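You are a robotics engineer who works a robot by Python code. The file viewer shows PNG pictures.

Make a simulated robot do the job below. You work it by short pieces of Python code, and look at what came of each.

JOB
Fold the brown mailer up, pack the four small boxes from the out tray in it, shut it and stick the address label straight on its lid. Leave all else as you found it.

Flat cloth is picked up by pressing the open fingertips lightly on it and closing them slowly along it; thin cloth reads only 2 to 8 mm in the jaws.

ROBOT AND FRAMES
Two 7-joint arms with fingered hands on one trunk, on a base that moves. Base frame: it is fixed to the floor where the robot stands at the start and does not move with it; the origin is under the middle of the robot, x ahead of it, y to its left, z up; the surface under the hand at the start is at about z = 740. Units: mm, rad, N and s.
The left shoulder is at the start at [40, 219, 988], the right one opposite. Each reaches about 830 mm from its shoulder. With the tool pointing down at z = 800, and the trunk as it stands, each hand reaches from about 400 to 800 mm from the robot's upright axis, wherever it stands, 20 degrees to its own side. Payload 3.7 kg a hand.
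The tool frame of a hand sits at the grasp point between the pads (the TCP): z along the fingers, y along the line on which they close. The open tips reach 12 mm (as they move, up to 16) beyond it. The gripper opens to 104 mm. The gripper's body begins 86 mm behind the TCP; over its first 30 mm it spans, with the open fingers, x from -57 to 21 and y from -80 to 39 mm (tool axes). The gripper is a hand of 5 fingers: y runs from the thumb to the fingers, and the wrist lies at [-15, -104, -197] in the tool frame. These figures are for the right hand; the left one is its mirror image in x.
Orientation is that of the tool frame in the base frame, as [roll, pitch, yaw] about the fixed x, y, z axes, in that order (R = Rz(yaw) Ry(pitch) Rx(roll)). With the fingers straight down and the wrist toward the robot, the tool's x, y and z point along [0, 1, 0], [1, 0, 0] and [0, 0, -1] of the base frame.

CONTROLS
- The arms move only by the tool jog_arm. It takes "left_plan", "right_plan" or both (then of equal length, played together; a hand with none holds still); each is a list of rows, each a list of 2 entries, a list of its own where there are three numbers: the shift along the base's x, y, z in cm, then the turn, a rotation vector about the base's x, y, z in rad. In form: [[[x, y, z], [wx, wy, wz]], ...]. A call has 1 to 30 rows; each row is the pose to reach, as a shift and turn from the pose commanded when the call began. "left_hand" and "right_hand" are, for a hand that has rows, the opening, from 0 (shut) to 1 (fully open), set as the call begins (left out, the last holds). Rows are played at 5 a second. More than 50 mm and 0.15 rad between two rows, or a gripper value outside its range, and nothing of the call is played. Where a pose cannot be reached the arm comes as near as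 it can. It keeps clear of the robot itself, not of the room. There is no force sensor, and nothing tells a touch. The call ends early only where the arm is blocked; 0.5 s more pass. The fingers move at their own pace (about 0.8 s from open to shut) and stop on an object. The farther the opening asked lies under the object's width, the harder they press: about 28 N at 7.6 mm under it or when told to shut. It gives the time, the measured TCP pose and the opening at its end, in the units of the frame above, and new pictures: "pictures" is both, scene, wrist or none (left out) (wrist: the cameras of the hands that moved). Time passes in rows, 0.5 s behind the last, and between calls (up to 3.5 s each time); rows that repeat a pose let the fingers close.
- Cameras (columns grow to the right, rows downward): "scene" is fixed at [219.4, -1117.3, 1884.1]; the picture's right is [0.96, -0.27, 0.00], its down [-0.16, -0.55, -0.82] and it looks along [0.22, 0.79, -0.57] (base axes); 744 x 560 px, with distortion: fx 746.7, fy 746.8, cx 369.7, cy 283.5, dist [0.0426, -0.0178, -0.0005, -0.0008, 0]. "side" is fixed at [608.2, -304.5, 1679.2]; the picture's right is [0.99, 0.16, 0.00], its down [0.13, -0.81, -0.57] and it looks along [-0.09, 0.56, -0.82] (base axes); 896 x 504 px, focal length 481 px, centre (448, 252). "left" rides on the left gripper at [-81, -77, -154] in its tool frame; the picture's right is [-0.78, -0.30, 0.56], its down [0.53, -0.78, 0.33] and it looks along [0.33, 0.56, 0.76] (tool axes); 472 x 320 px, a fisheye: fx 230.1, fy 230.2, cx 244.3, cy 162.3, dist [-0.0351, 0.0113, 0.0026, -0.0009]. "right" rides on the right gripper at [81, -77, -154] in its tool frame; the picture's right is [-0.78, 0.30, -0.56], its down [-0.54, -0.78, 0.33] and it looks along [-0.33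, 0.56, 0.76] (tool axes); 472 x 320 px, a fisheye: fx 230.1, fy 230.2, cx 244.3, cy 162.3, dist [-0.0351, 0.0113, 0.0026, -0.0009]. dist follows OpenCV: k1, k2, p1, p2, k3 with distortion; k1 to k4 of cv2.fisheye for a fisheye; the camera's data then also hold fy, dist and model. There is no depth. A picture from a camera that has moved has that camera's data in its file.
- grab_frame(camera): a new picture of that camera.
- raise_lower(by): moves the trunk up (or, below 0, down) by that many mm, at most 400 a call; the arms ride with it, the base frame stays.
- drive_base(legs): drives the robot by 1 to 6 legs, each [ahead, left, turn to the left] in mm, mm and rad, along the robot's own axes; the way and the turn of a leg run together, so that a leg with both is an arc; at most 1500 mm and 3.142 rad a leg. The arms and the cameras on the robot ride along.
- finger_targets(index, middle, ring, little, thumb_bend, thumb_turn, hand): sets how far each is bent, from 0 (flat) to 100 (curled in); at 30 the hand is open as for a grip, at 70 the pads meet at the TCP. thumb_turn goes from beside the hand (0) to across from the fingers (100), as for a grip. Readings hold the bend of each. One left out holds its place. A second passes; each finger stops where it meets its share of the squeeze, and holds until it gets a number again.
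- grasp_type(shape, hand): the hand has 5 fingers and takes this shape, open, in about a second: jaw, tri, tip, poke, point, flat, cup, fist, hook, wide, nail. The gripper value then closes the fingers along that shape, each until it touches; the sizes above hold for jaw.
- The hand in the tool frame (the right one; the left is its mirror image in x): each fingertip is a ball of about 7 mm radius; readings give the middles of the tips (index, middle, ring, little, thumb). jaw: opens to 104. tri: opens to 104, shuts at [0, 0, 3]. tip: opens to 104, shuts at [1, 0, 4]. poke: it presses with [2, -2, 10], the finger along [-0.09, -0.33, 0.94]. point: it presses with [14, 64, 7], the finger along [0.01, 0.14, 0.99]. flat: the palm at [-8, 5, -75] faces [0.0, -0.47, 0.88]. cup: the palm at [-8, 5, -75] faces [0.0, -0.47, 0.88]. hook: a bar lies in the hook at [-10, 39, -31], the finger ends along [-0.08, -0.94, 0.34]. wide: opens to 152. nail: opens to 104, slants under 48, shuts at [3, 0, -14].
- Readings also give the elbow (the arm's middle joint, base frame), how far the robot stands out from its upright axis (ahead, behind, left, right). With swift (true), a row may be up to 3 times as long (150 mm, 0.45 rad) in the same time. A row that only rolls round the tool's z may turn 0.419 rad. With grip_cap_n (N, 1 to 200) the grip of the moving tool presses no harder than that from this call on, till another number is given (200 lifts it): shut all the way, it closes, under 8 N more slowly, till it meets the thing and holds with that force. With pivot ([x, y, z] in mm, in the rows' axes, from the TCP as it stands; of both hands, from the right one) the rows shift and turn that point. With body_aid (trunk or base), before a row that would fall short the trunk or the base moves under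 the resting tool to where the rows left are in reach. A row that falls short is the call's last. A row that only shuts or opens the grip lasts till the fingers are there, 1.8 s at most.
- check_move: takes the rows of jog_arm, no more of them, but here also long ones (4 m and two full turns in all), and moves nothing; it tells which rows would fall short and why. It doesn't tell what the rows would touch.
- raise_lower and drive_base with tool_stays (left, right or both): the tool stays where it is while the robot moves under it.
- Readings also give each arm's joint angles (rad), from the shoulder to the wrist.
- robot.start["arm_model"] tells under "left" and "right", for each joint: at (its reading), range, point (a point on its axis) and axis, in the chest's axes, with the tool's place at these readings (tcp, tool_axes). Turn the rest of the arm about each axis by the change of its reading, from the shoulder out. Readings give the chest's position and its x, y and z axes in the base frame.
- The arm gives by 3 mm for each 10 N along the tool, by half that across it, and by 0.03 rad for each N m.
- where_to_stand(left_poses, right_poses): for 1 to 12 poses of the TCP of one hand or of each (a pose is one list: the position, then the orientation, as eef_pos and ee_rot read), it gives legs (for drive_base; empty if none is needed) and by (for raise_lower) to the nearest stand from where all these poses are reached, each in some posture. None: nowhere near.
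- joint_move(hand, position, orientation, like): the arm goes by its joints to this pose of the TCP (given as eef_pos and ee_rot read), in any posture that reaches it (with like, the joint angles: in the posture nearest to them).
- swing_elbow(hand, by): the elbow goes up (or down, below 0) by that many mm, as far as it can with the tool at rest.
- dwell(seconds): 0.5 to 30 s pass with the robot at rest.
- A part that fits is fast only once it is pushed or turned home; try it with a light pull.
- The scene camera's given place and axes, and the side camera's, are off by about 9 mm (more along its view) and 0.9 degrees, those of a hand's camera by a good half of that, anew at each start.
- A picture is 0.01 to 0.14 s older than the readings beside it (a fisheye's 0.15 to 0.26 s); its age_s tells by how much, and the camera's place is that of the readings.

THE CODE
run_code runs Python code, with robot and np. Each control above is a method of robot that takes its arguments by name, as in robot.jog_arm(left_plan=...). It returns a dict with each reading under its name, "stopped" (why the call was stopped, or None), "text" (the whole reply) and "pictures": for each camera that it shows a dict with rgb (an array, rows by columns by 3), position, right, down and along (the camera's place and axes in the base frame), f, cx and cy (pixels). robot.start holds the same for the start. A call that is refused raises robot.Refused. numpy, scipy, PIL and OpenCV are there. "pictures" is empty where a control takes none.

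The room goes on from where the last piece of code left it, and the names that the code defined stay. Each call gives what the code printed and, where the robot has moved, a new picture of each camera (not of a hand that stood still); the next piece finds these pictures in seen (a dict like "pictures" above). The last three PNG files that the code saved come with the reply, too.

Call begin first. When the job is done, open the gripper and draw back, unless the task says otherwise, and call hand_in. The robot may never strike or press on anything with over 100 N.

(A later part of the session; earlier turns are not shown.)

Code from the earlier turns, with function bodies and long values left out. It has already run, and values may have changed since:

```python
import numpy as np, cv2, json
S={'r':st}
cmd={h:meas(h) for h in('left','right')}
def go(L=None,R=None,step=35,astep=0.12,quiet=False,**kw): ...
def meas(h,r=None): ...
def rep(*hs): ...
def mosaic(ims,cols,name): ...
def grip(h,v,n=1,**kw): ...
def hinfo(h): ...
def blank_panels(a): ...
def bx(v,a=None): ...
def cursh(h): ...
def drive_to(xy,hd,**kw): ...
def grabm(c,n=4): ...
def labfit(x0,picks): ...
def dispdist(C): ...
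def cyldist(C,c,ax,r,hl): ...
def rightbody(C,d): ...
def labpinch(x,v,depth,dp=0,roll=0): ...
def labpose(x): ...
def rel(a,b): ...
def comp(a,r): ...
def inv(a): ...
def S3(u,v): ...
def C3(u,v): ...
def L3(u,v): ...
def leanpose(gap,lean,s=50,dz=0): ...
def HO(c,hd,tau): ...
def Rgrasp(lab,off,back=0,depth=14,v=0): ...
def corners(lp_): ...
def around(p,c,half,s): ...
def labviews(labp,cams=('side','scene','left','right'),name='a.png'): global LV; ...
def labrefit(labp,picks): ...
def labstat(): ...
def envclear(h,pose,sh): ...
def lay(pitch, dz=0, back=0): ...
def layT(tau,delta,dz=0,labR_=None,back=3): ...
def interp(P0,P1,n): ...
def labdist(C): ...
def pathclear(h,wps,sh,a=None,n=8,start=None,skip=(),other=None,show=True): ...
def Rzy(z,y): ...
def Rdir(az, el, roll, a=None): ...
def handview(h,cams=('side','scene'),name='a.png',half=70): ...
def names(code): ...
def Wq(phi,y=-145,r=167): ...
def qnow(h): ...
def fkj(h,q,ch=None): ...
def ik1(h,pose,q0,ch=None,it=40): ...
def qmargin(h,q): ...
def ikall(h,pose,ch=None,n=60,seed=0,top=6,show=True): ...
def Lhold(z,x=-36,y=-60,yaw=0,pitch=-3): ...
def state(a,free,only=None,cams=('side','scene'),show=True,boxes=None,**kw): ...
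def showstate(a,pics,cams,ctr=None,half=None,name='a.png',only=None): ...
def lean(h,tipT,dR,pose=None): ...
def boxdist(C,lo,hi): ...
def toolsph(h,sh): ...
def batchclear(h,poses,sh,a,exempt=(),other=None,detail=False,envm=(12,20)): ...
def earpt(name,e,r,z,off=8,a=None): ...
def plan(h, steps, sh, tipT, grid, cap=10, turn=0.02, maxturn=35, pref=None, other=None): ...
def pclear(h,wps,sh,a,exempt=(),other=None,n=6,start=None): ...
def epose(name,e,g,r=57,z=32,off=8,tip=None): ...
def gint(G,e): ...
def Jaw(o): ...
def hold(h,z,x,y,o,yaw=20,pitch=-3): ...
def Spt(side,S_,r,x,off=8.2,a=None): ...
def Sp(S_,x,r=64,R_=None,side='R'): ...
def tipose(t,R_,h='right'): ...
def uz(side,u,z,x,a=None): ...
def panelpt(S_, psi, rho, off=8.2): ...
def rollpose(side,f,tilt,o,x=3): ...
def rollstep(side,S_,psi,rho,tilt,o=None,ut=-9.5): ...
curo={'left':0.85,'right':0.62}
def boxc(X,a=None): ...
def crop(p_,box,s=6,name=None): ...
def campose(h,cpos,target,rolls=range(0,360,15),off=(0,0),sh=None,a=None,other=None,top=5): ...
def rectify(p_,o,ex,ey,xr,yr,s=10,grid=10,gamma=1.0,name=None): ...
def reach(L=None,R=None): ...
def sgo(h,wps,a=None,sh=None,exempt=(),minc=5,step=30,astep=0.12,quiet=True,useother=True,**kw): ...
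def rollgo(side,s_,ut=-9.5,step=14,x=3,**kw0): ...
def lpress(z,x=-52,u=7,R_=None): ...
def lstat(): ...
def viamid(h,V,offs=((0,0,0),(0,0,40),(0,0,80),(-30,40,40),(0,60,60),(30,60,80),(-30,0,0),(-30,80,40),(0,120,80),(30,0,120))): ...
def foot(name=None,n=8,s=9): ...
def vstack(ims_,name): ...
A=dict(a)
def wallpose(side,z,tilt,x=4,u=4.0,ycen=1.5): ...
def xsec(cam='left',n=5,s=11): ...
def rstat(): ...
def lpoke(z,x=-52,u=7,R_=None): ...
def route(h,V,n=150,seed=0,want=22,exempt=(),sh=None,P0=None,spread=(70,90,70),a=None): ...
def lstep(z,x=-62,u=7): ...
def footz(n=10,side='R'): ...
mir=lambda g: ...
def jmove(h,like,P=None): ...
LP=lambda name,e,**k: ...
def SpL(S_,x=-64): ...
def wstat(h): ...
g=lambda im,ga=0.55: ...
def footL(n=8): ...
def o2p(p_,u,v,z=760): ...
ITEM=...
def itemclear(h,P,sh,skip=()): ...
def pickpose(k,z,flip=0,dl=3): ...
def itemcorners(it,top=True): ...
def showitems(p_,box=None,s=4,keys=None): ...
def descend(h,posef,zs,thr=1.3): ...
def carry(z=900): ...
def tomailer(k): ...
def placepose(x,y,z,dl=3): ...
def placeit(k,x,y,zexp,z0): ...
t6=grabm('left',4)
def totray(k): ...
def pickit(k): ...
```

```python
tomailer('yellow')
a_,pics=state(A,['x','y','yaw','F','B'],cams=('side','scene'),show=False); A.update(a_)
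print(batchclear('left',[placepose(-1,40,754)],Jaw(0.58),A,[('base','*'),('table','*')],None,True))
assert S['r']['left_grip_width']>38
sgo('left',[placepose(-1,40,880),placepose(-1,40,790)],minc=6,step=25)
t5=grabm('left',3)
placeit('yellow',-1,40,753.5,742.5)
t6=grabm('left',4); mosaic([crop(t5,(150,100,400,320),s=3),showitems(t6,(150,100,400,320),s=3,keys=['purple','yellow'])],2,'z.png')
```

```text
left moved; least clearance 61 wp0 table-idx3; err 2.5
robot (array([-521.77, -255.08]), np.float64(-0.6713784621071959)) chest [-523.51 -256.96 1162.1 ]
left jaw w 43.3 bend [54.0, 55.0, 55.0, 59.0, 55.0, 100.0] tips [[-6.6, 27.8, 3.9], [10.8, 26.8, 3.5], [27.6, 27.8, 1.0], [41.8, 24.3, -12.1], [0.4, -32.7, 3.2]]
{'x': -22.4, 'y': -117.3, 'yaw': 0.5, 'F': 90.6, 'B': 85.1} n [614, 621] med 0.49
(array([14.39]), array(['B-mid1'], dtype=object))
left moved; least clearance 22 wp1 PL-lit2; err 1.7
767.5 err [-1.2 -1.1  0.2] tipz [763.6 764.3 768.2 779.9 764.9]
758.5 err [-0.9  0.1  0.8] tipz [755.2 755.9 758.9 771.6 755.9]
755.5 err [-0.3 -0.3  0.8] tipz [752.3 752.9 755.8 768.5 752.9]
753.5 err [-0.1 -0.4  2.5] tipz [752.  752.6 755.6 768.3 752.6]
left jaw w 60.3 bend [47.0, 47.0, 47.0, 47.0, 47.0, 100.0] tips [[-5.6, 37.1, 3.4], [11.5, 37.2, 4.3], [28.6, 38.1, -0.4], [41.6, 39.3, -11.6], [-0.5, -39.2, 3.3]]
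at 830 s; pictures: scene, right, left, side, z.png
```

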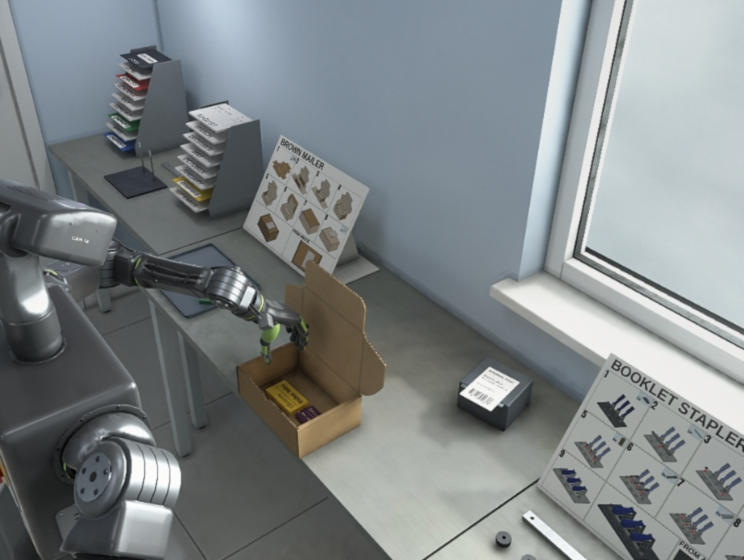

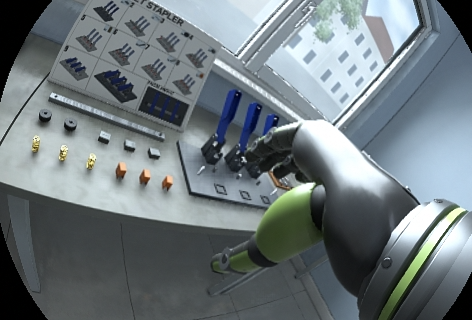

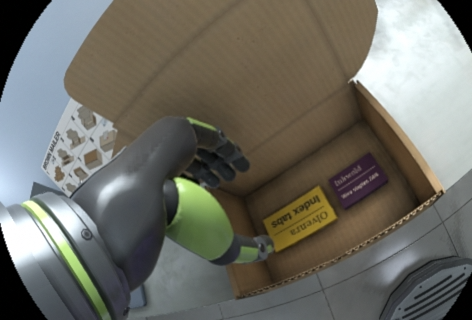

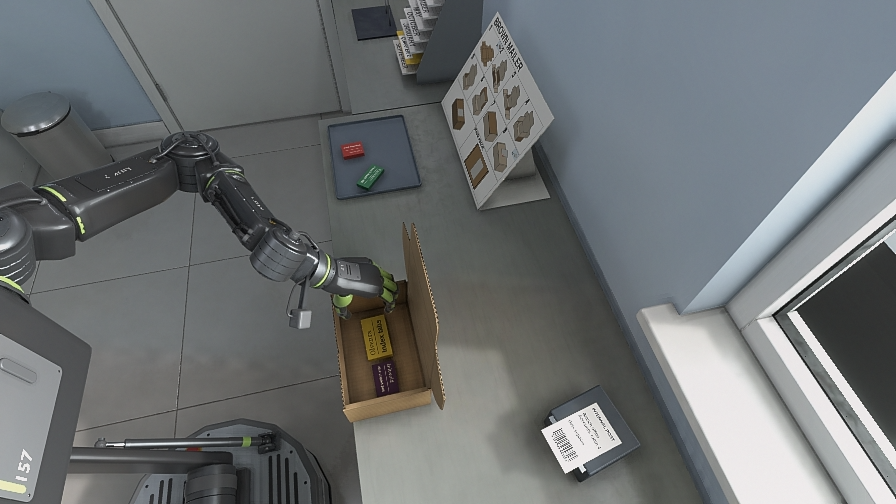

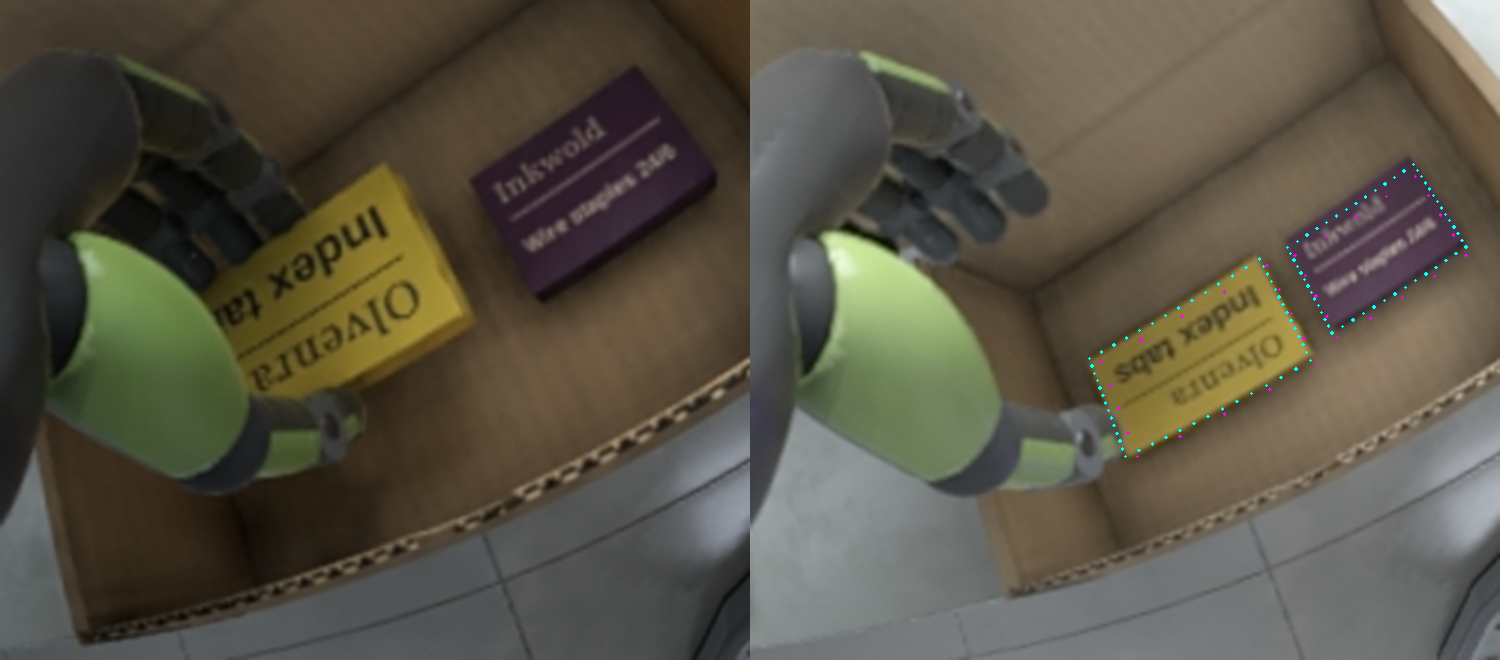

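```python
totray('red')
import shutil; shutil.copy('z.png','t.png')
pickit('red')
```

```text
left moved; least clearance 41 wp0 lid-mid1; err 0.6
robot (array([-455.64,  288.15]), np.float64(0.3599455691282891)) chest [-454.96  289.82 1162.4 ]
left moved; least clearance 44 wp1 table-mid3; err 1.2
left pos [-14.27 479.89 795.7 ] err [-0.68 -0.62  0.7 ] rerr [-0.03 -0.    0.1 ] w 60.3 q [0.96, 0.9, -1.26, 1.61, 1.75, -1.02, -1.04] elb [-246.  749. 1048.]
(6.4, 'red-th3')
772 err [-1.7 -0.5  0.7] tipz [769.3 768.4 771.8 784.3 769.7]
762 err [-2.1 -1.8  1.9] tipz [760.5 759.6 763.  775.5 760.9]
Traceback (most recent call last):
  File "code227", line 4, in <module>
    pickit('red')
    ~~~~~~^^^^^^^
  File "code225", line 4, in pickit
    assert zc is not None and zm<759.5,(zc,zm)
           ^^^^^^^^^^^^^^^^^^^^^^^^^^^
AssertionError: (762, np.float64(763.8999999999999))
at 840 s; pictures: scene, right, left, side, z.png, t.png
```

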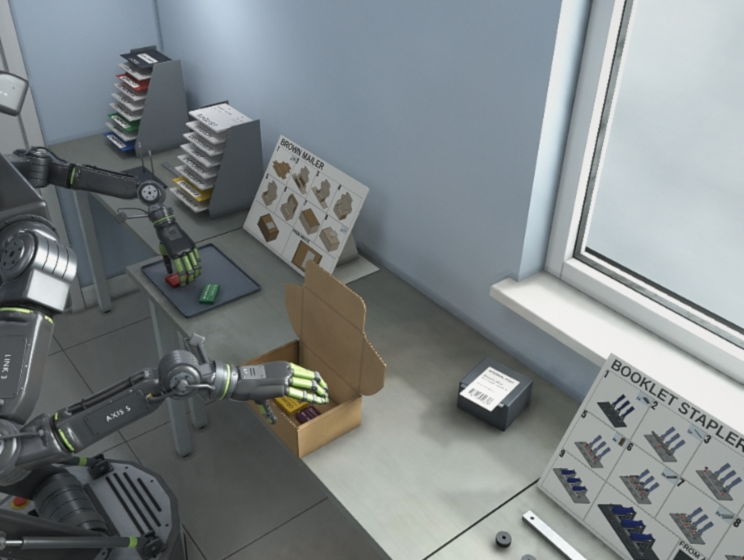

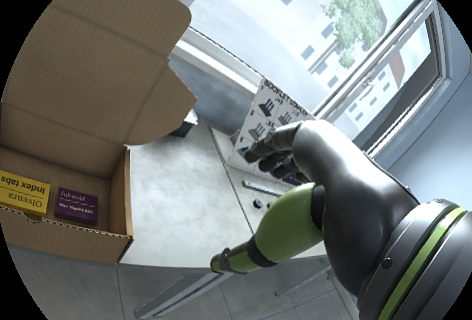

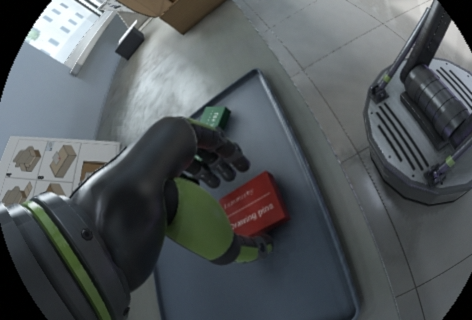

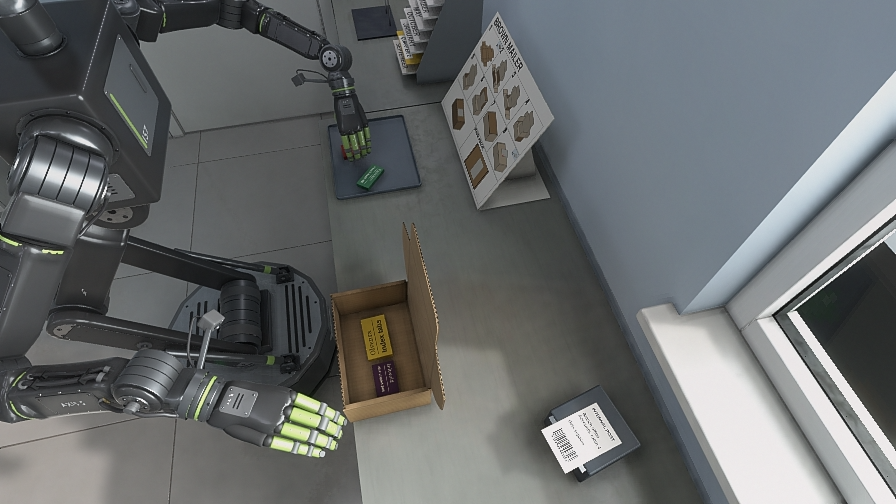

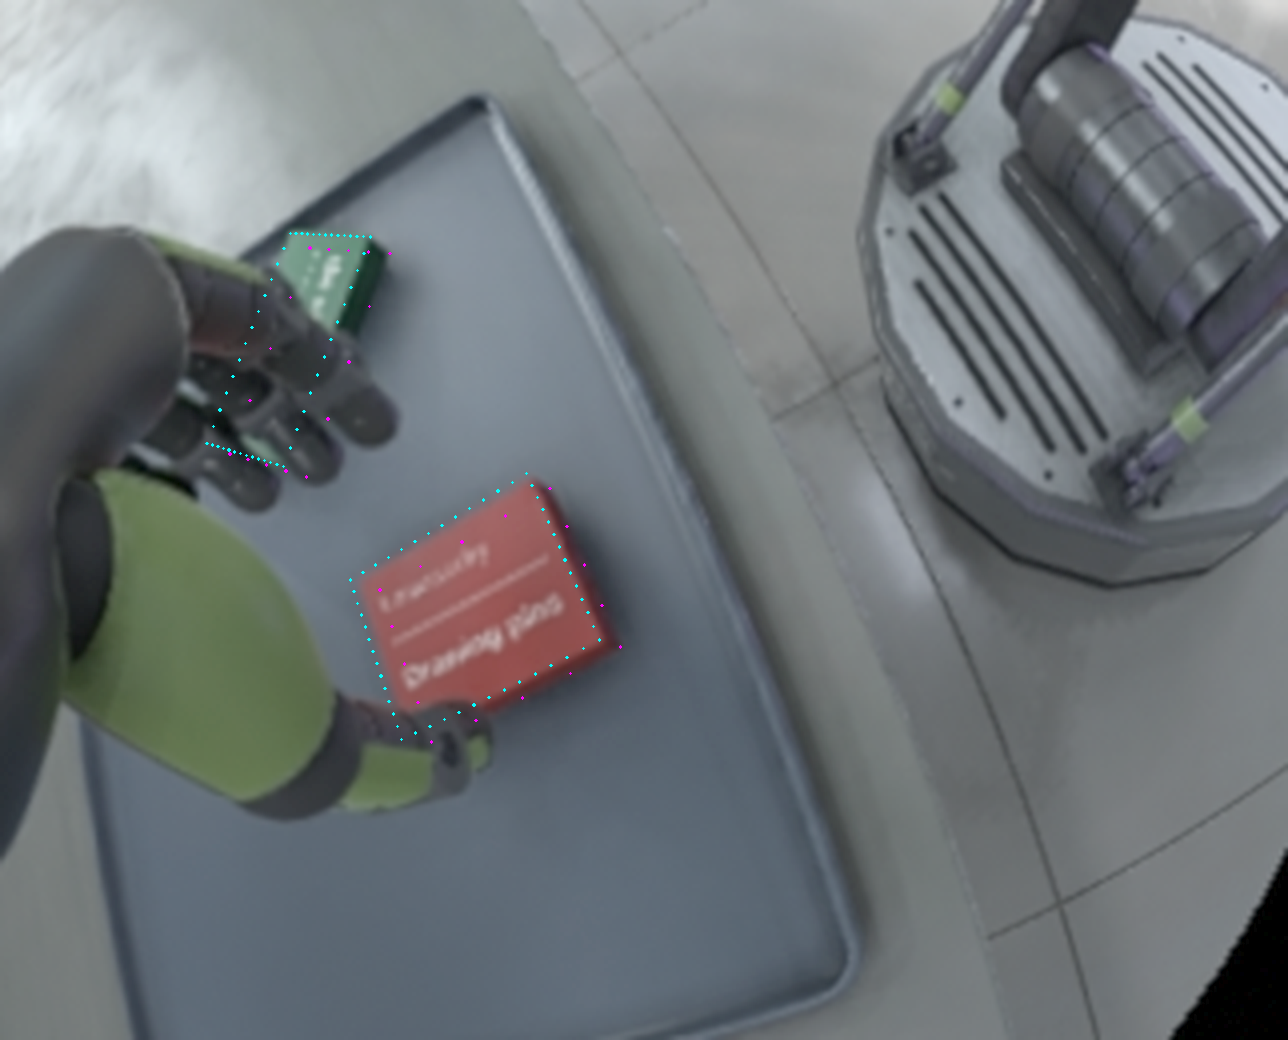

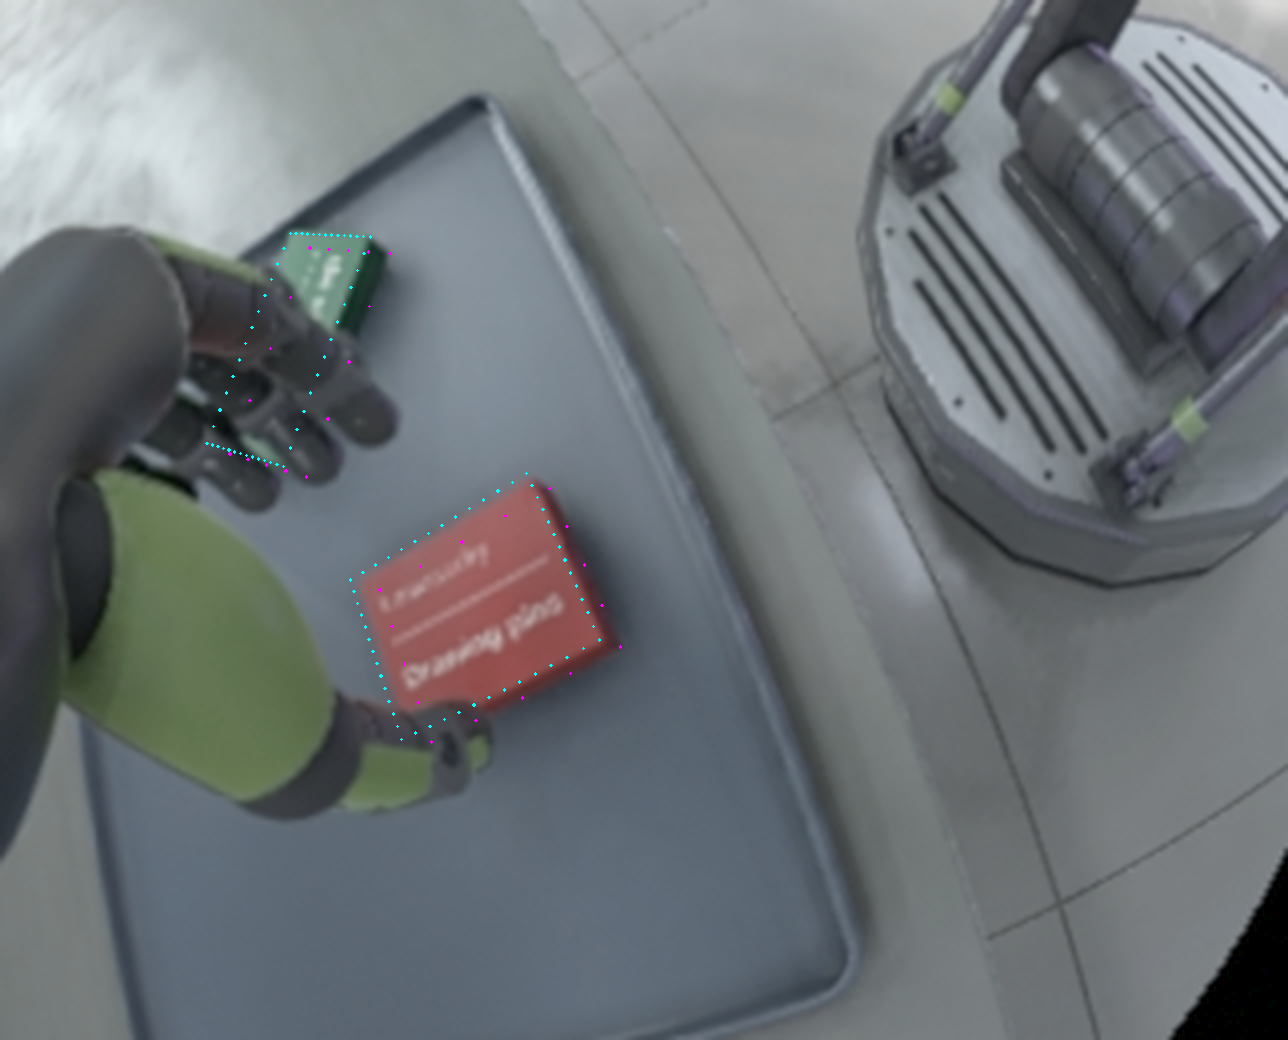

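```python
def descend(h,posef,zs,thr=2.2):
    zp=None
    for z in zs:
        go(**{'L' if h=='left' else 'R':[posef(z)]},quiet=True,step=12)
        e=(meas(h)[0]-cmd[h][0]); zm=meas(h)[0][2]; print(z,'err',e.round(1),'z %.1f'%zm)
        if zp is not None and e[2]>thr and zp[1]-zm<0.45*(zp[0]-z): return z,zm
        zp=(z,zm)
    return None,meas(h)[0][2]
def pickit(k,zs=(772,762,759,757,755,753,751)):
    zc,zm=descend('left',lambda z:pickpose(k,z),zs)
    assert zc is not None and zm<759.5,(zc,zm)
    go(L=[pickpose(k,zm+0.3)],quiet=True); t5=grabm('left',3)
    grip('left',0,n=5,grip_cap_n=10); hinfo('left'); print('z',meas('left')[0][2])
    go(L=[pickpose(k,765),pickpose(k,775),pickpose(k,800)],step=10,quiet=True); hinfo('left')
    t6=grabm('left',4); mosaic([crop(t5,(150,100,400,320),s=3),crop(t6,(150,100,400,320),s=3)],2,'z.png')
pickit('red',(759,757,755,753,751))
```

```text
759 err [-1.4 -1.3  1.5] z 760.5
757 err [-1.  -1.4  0.8] z 757.8
755 err [-1.  -0.5  1. ] z 756.0
753 err [-1.2 -0.7  2.8] z 755.8
left jaw w 40.3 bend [55.0, 55.0, 55.0, 59.0, 55.0, 100.0] tips [[-6.2, 27.3, 3.7], [11.1, 27.6, 4.0], [26.7, 26.4, 1.0], [41.7, 23.4, -11.4], [-1.1, -29.9, 3.6]]
z 756.9999999999999
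left jaw w 40.7 bend [55.0, 55.0, 56.0, 59.0, 55.0, 100.0] tips [[-6.2, 27.3, 3.7], [11.1, 27.6, 4.0], [26.1, 26.8, 0.2], [41.7, 23.4, -11.4], [-1.1, -29.9, 3.6]]
at 846 s; pictures: scene, left, side, z.png
```

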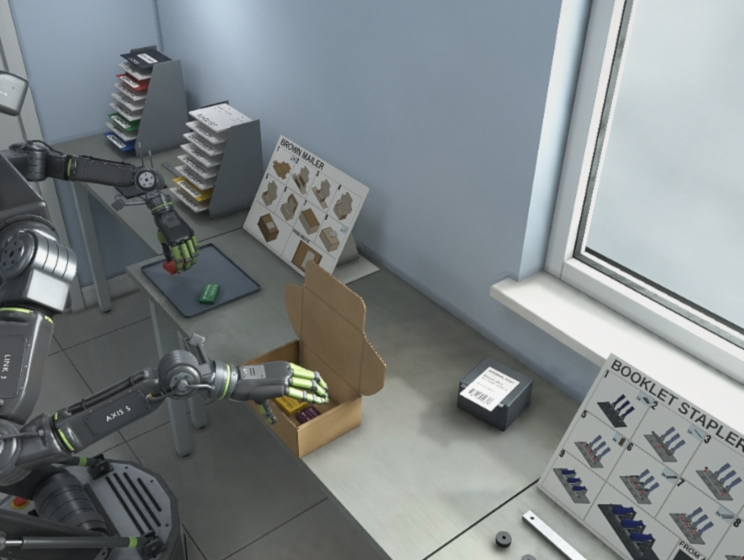

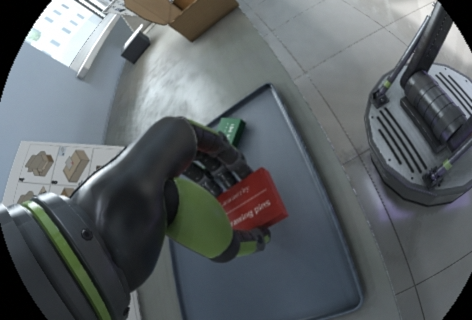

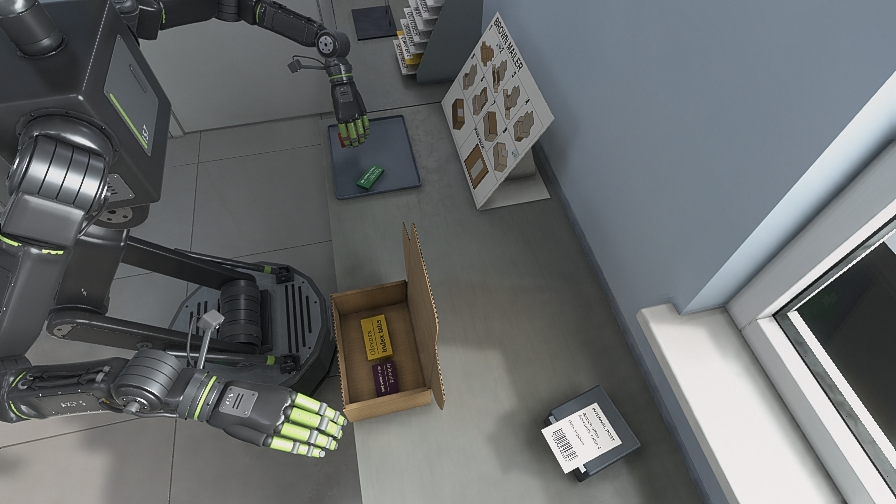

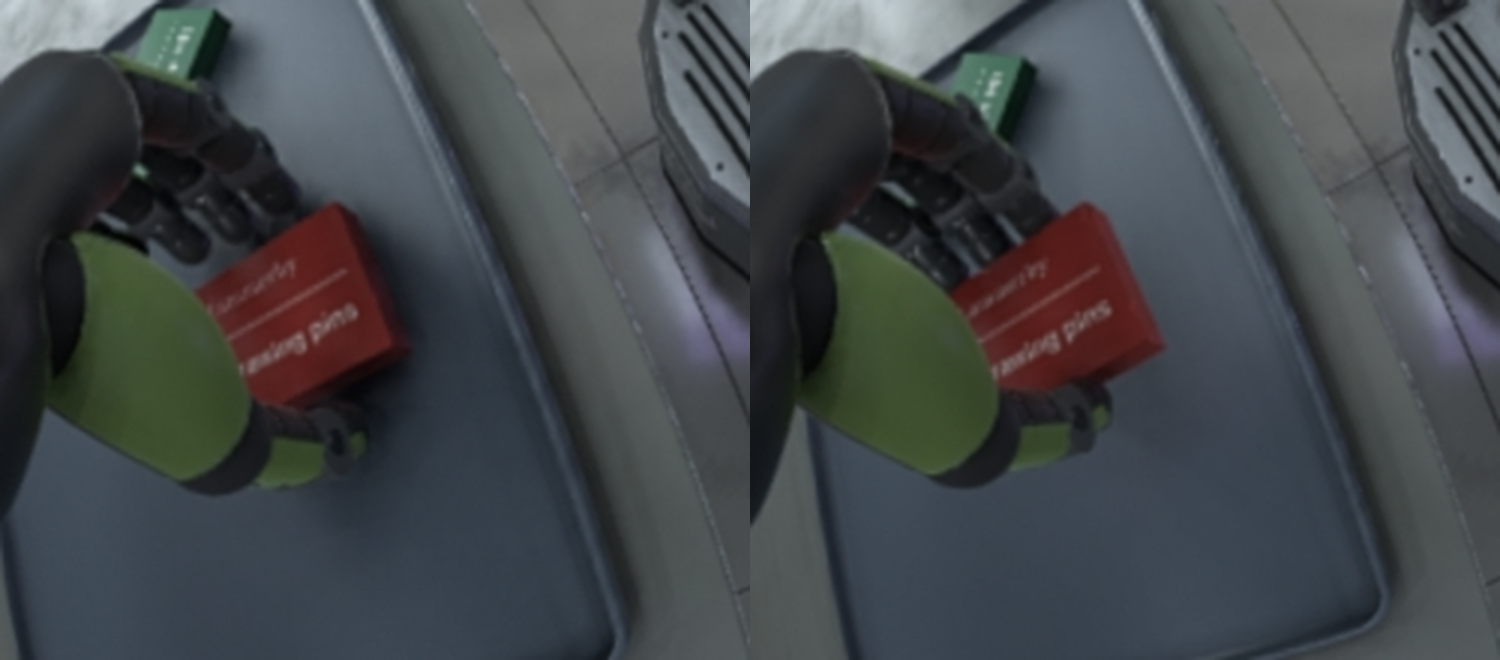

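```python
def placeit(k,x,y,zexp,z0):
    zc,zm=descend('left',lambda z:placepose(x,y,z),[zexp+14,zexp+5,zexp+2,zexp,zexp-2,zexp-4,zexp-6,zexp-8],thr=1.8)
    assert zc is not None
    go(L=[placepose(x,y,zm+0.2)],quiet=True)
    o=(ITEM[k]['W']+10)/104; grip('left',o,n=4); curo['left']=o; hinfo('left')
    ITEM[k].update(c=list(bx([x,y,0])[:2]),ang=A['yaw']+90,z0=z0)
    go(L=[placepose(x,y,zm+25),placepose(x-5,y,880)],step=25,quiet=True)
tomailer('red')
assert S['r']['left_grip_width']>36
a_,pics=state(A,['x','y','yaw','F','B'],cams=('side','scene'),show=False); A.update(a_)
sgo('left',[placepose(0,-52,880),placepose(0,-52,795)],minc=6,step=25)
t5=grabm('left',3)
placeit('red',0,-52,768.5,756.5)
t6=grabm('left',4); mosaic([crop(t5,(150,100,400,320),s=3),showitems(t6,(150,100,400,320),s=3,keys=['red','yellow'])],2,'z.png')
```

```text
left moved; least clearance 61 wp0 table-th3; err 0.4
robot (array([-516.31, -252.  ]), np.float64(0.7037202462067818)) chest [-514.41 -252.89 1160.8 ]
left jaw w 39.8 bend [55.0, 55.0, 56.0, 59.0, 55.0, 100.0] tips [[-6.2, 27.3, 3.7], [11.1, 26.5, 3.8], [28.1, 25.3, 0.4], [41.7, 23.4, -11.4], [-0.3, -29.9, 2.7]]
{'x': -22.4, 'y': -117.2, 'yaw': 0.5, 'F': 91.0, 'B': 85.1} n [629, 608] med 0.49
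left moved; least clearance 22 wp1 lid-mid1; err 3.8
782.5 err [ 0.9 -1.2  1.7] z 784.2
773.5 err [ 1.6 -0.1  2.4] z 775.9
770.5 err [ 1.4 -0.1  2. ] z 772.5
768.5 err [ 2.1 -0.4  0.4] z 768.9
766.5 err [ 1.8 -0.1  2. ] z 768.5
left jaw w 55.0 bend [49.0, 48.0, 48.0, 49.0, 49.0, 100.0] tips [[-6.4, 34.0, 4.5], [11.7, 35.2, 4.3], [27.0, 34.7, 0.3], [42.0, 37.4, -12.1], [0.1, -36.0, 3.3]]
at 863 s; pictures: scene, right, left, side, z.png
```

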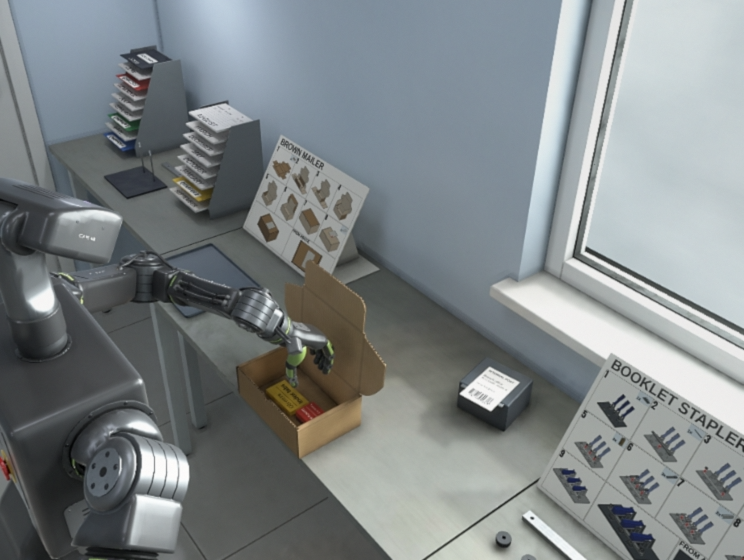

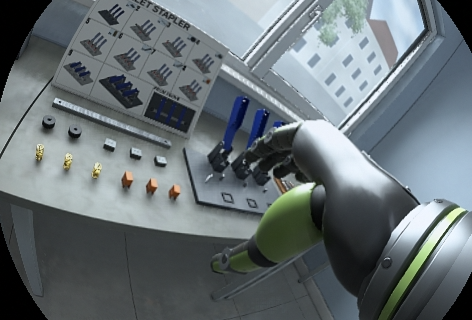

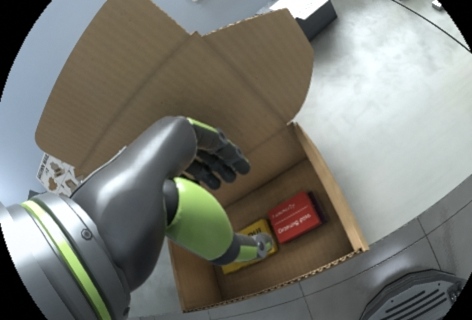

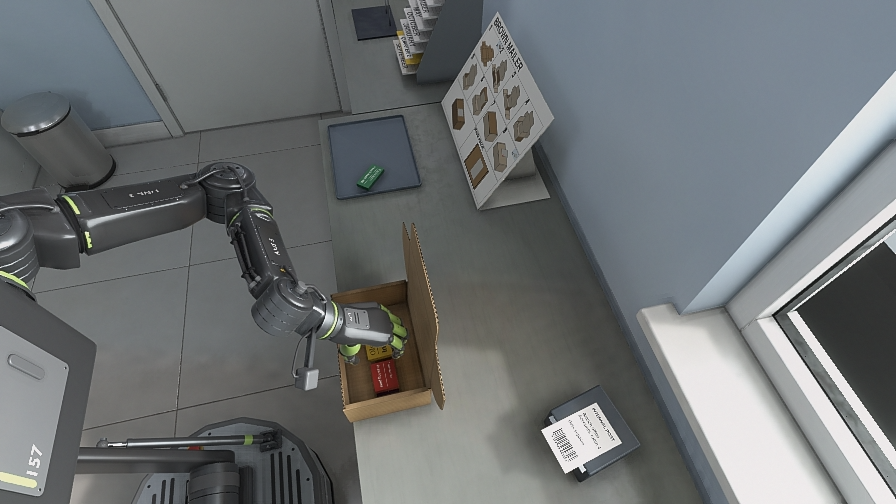

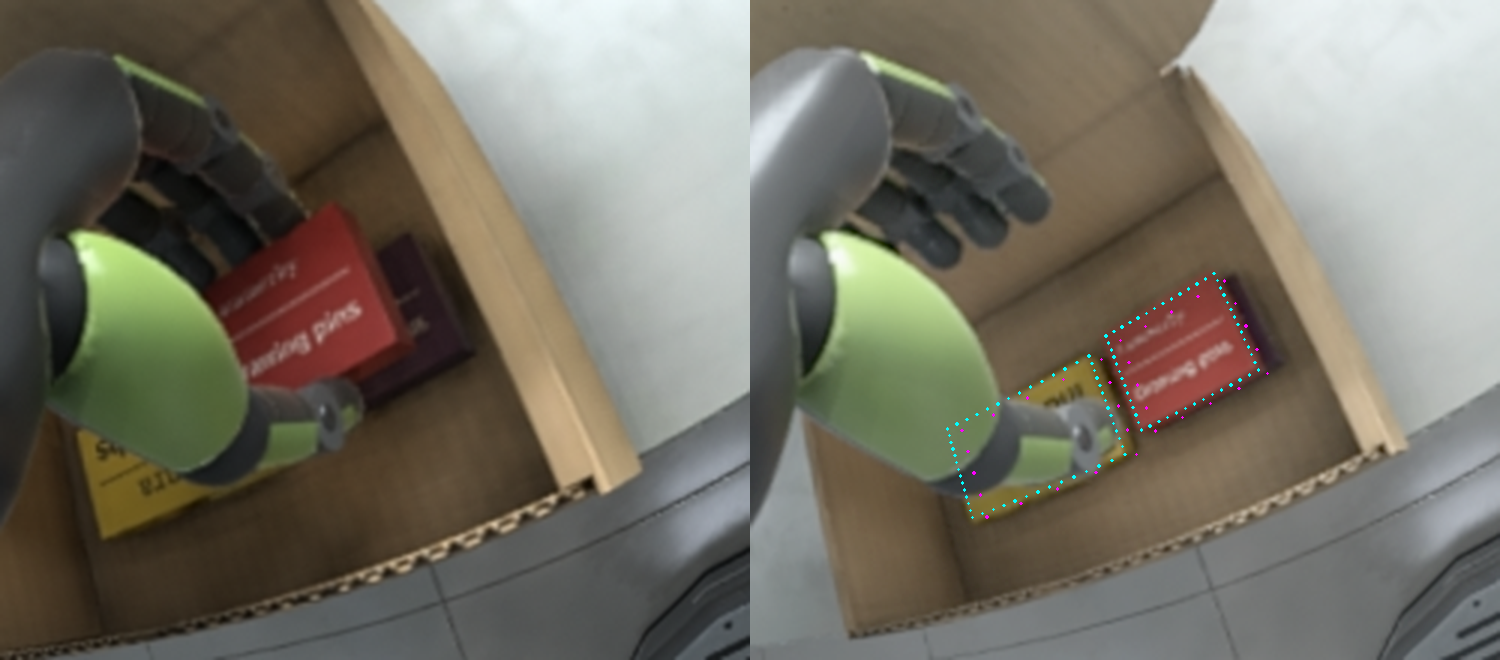

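```python
totray('green')
```

```text
left moved; least clearance 36 wp0 lid-mid1; err 1.9
robot (array([-446.59,  292.36]), np.float64(0.13076245107595952)) chest [-448.59  292.2  1162.2 ]
left moved; least clearance 44 wp1 table-mid3; err 3.2
left pos [ 20.97 375.57 796.1 ] err [0.51 2.95 1.1 ] rerr [0.26 0.05 0.15] w 49.6 q [0.99, 0.71, -1.38, 1.84, 0.8, -0.91, 0.51] elb [-197.  706. 1026.]
(6.6, 'green-mid3')
at 871 s; pictures: scene, right, left, side, z.png
```

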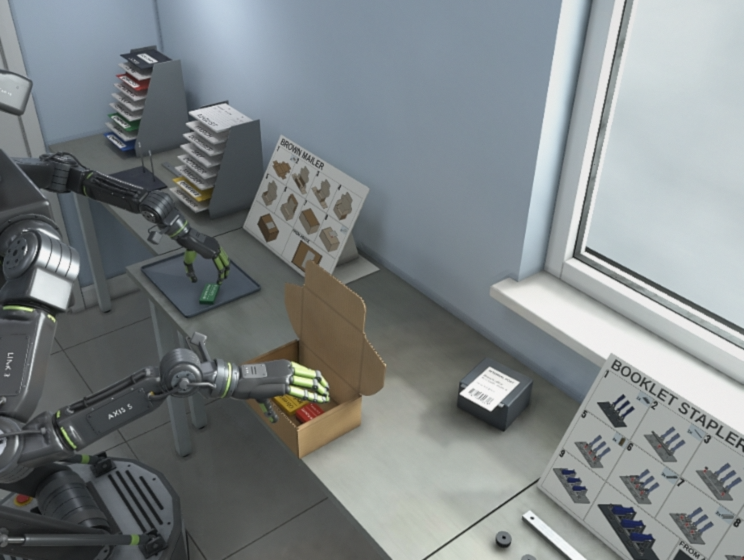

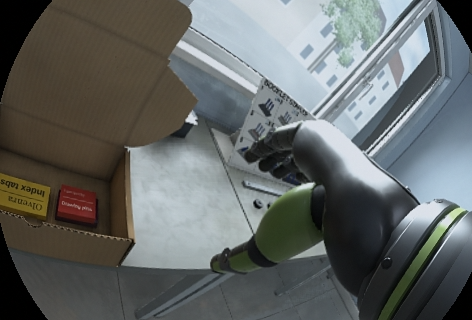

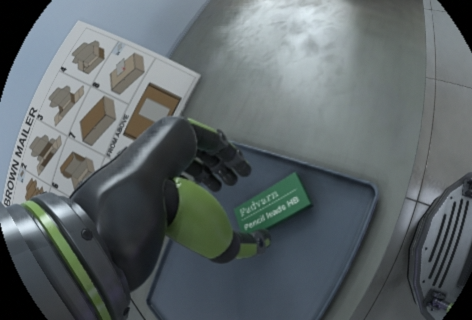

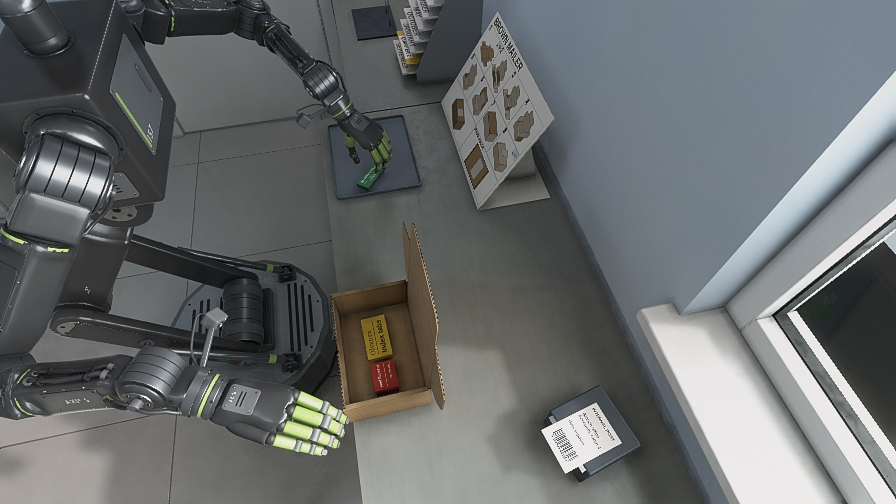

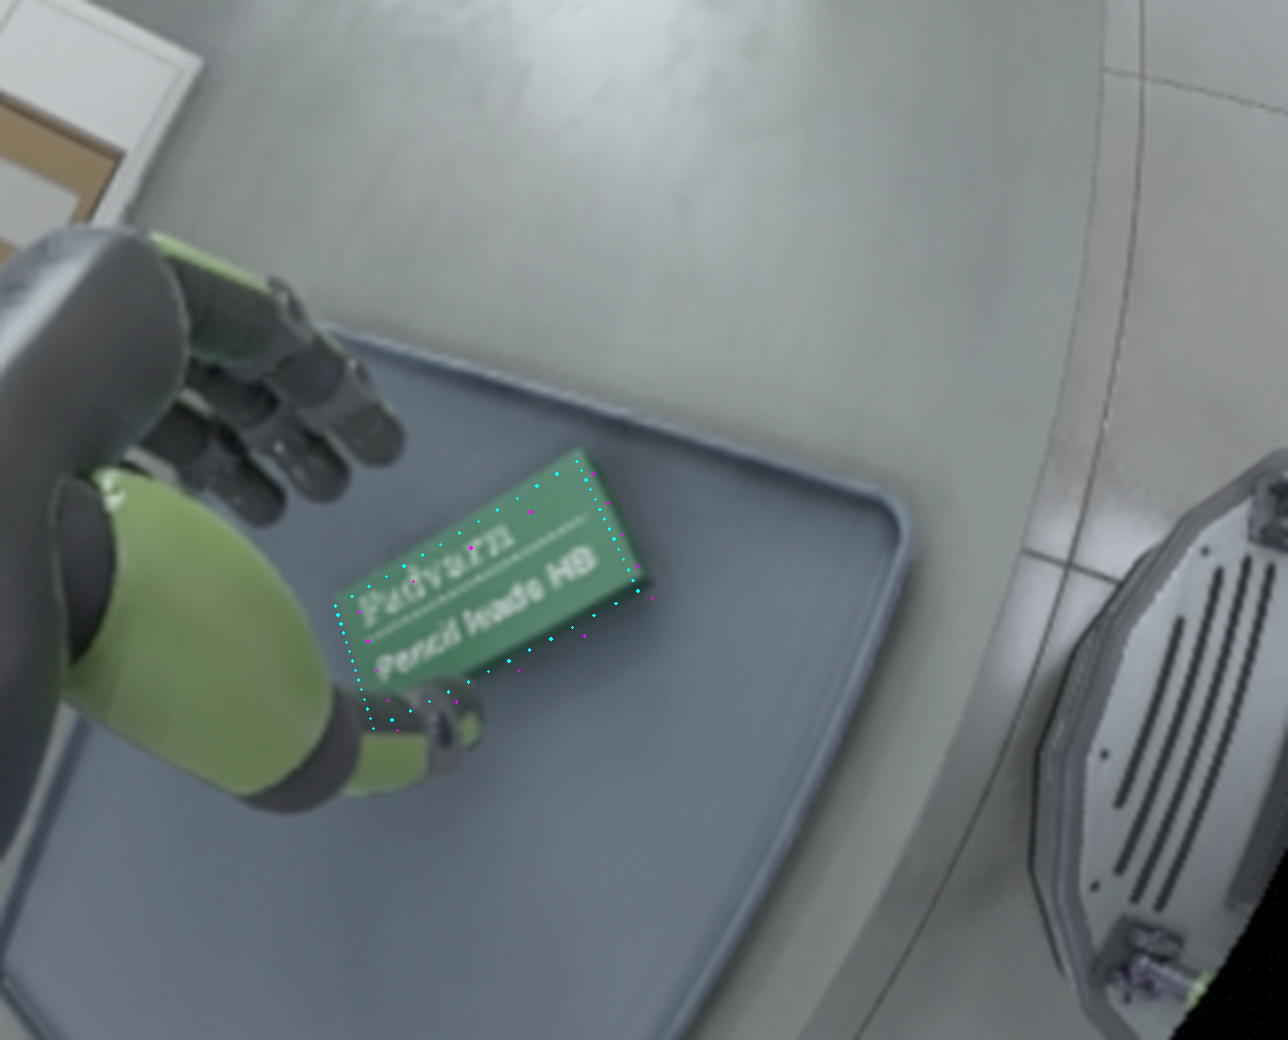

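```python
ITEM['green']['c']=list(np.array(ITEM['green']['c'])+2.7*np.array([0.76,-0.65])+1*np.array([-0.65,-0.76]))
pickit('green')
```

```text
772 err [ 0.5  3.  -0.1] z 771.9
762 err [ 0.3  1.1 -0.4] z 761.6
759 err [ 0.2  0.2 -0. ] z 759.0
757 err [ 0.6  1.3 -0.5] z 756.5
755 err [0.2 1.7 1.7] z 756.7
753 err [0.4 1.5 3.4] z 756.4
left jaw w 30.1 bend [59.0, 59.0, 60.0, 64.0, 57.0, 100.0] tips [[-6.2, 21.6, 4.2], [12.2, 21.2, 4.2], [27.6, 21.1, -0.5], [43.8, 16.4, -11.9], [-0.4, -25.1, 3.1]]
z 757.0999999999999
left jaw w 30.1 bend [59.0, 59.0, 60.0, 64.0, 57.0, 100.0] tips [[-6.2, 21.6, 4.2], [12.2, 21.2, 4.2], [27.6, 21.1, -0.5], [43.8, 16.4, -11.9], [-0.4, -25.1, 3.1]]
at 878 s; pictures: scene, left, side, z.png
```

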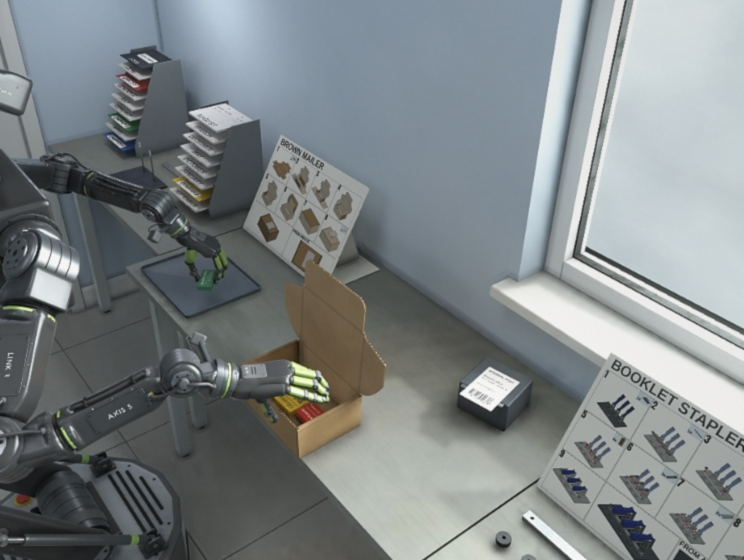

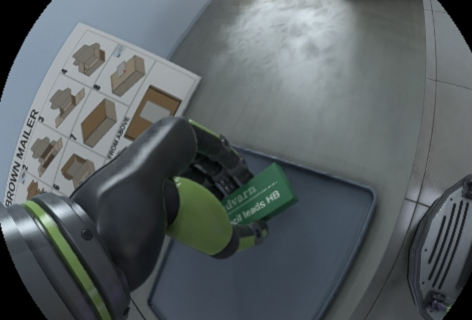

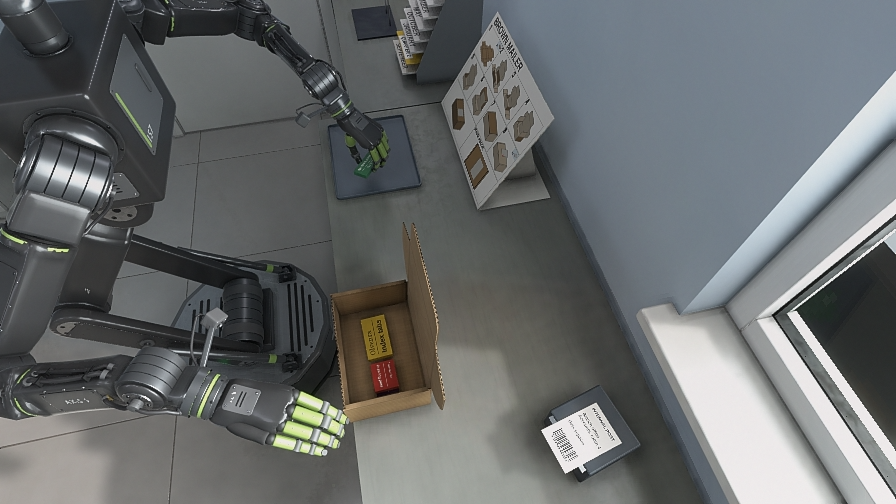

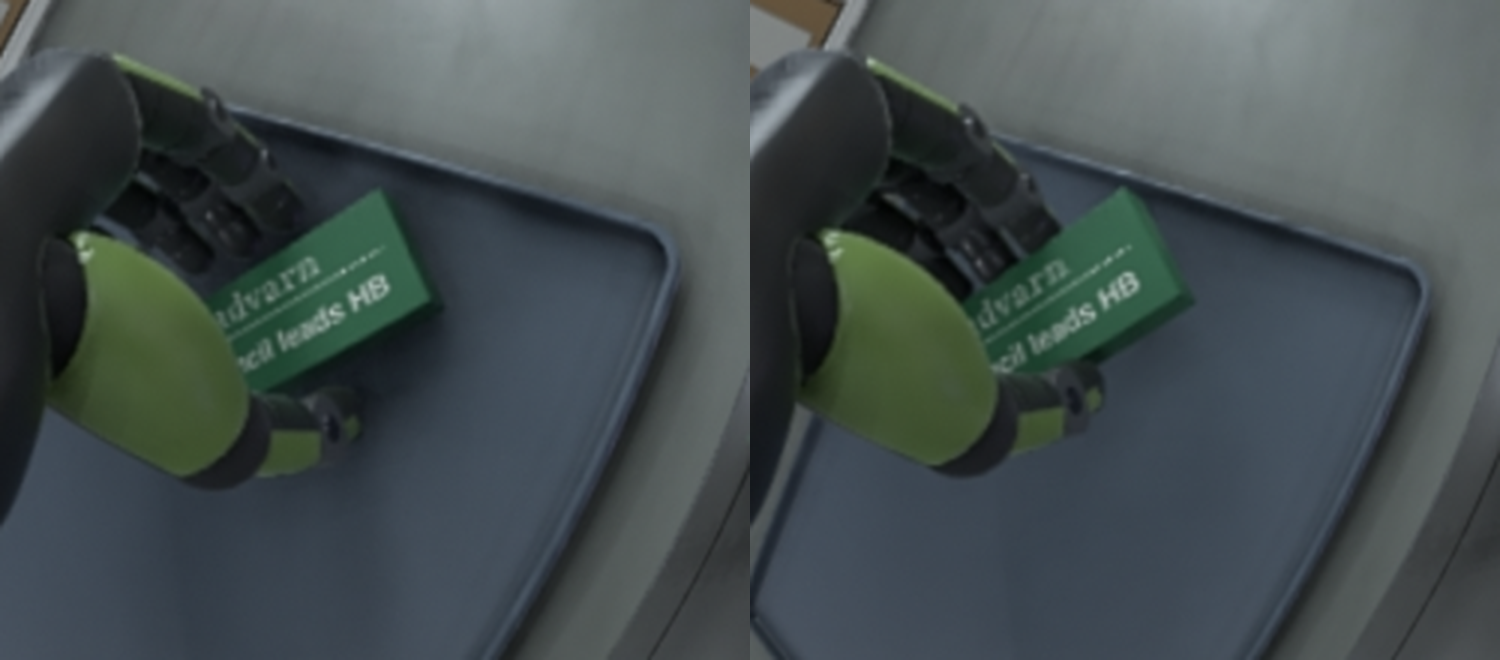

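```python
tomailer('green')
assert S['r']['left_grip_width']>26
a_,pics=state(A,['x','y','yaw','F','B'],cams=('side','scene'),show=False); A.update(a_)
sgo('left',[placepose(0,40,880),placepose(0,40,795)],minc=6,step=25)
t5=grabm('left',3)
placeit('green',0,40,766.5,754.5)
t6=grabm('left',4); mosaic([crop(t5,(150,100,400,320),s=3),showitems(t6,(150,100,400,320),s=3,keys=['red','green'])],2,'z.png')
pan=blank_panels(dict(x=0,y=0,yaw=0,F=90,B=90,lid=0))
for k in ('WR','T','lid','F','BER'): print(k,(np.array(pan[k])-[0,0,741]).round(1).tolist())
```

```text
left moved; least clearance 61 wp0 table-idx3; err 4.3
robot (array([-521.36, -250.6 ]), np.float64(0.01617089204979294)) chest [-521.34 -250.83 1162.6 ]
left jaw w 29.6 bend [59.0, 59.0, 59.0, 64.0, 57.0, 100.0] tips [[-5.9, 22.9, 4.4], [12.2, 21.2, 4.2], [26.9, 22.0, 0.4], [43.8, 16.4, -11.9], [-0.1, -23.9, 2.4]]
{'x': -22.5, 'y': -117.3, 'yaw': 0.5, 'F': 91.1, 'B': 85.0} n [570, 578] med 0.47
left moved; least clearance 21 wp1 PL-lit2; err 2.3
780.5 err [ 0.8  0.4 -0.5] z 780.0
771.5 err [-0.3 -0.7 -1.2] z 770.3
768.5 err [ 0.7 -0.  -0.7] z 767.8
766.5 err [-0.3 -1.  -0.1] z 766.4
764.5 err [-0.  -1.   1.7] z 766.2
762.5 err [-0.  -1.3  3.6] z 766.1
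left jaw w 45.7 bend [52.0, 52.0, 52.0, 52.0, 53.0, 100.0] tips [[-5.8, 30.2, 4.1], [10.7, 29.6, 4.4], [27.9, 31.9, 1.5], [42.6, 32.3, -12.5], [0.5, -30.9, 2.9]]
WR [[76.7, -106.7, 81.8], [76.7, -124.0, 86.3], [76.7, -143.0, 98.3], [76.7, -162.0, 120.3], [76.7, -177.5, 147.3], [76.7, -177.5, 198.3], [76.7, -106.7, 223.3]]
T [[76.7, -103.5, 229.2], [76.7, 103.5, 229.2], [76.7, 102.0, 284.3], [76.7, 97.0, 296.3], [76.7, 85.0, 302.3], [76.7, -85.0, 302.3], [76.7, -97.0, 296.3], [76.7, -102.0, 284.3]]
lid [[76.7, -106.7, 79.7], [76.7, 106.7, 79.7], [76.7, 106.7, 229.2], [76.7, -106.7, 229.2]]
F [[-76.7, -115.0, 1.0], [-76.7, 115.0, 1.0], [-76.7, 115.0, 81.3], [-76.7, -115.0, 81.3]]
BER [[76.7, -115.0, 3.8], [76.7, -187.5, 3.8], [76.7, -187.5, 61.8], [76.7, -163.0, 73.8], [76.7, -115.0, 77.3]]
at 893 s; pictures: scene, right, left, side, z.png
```

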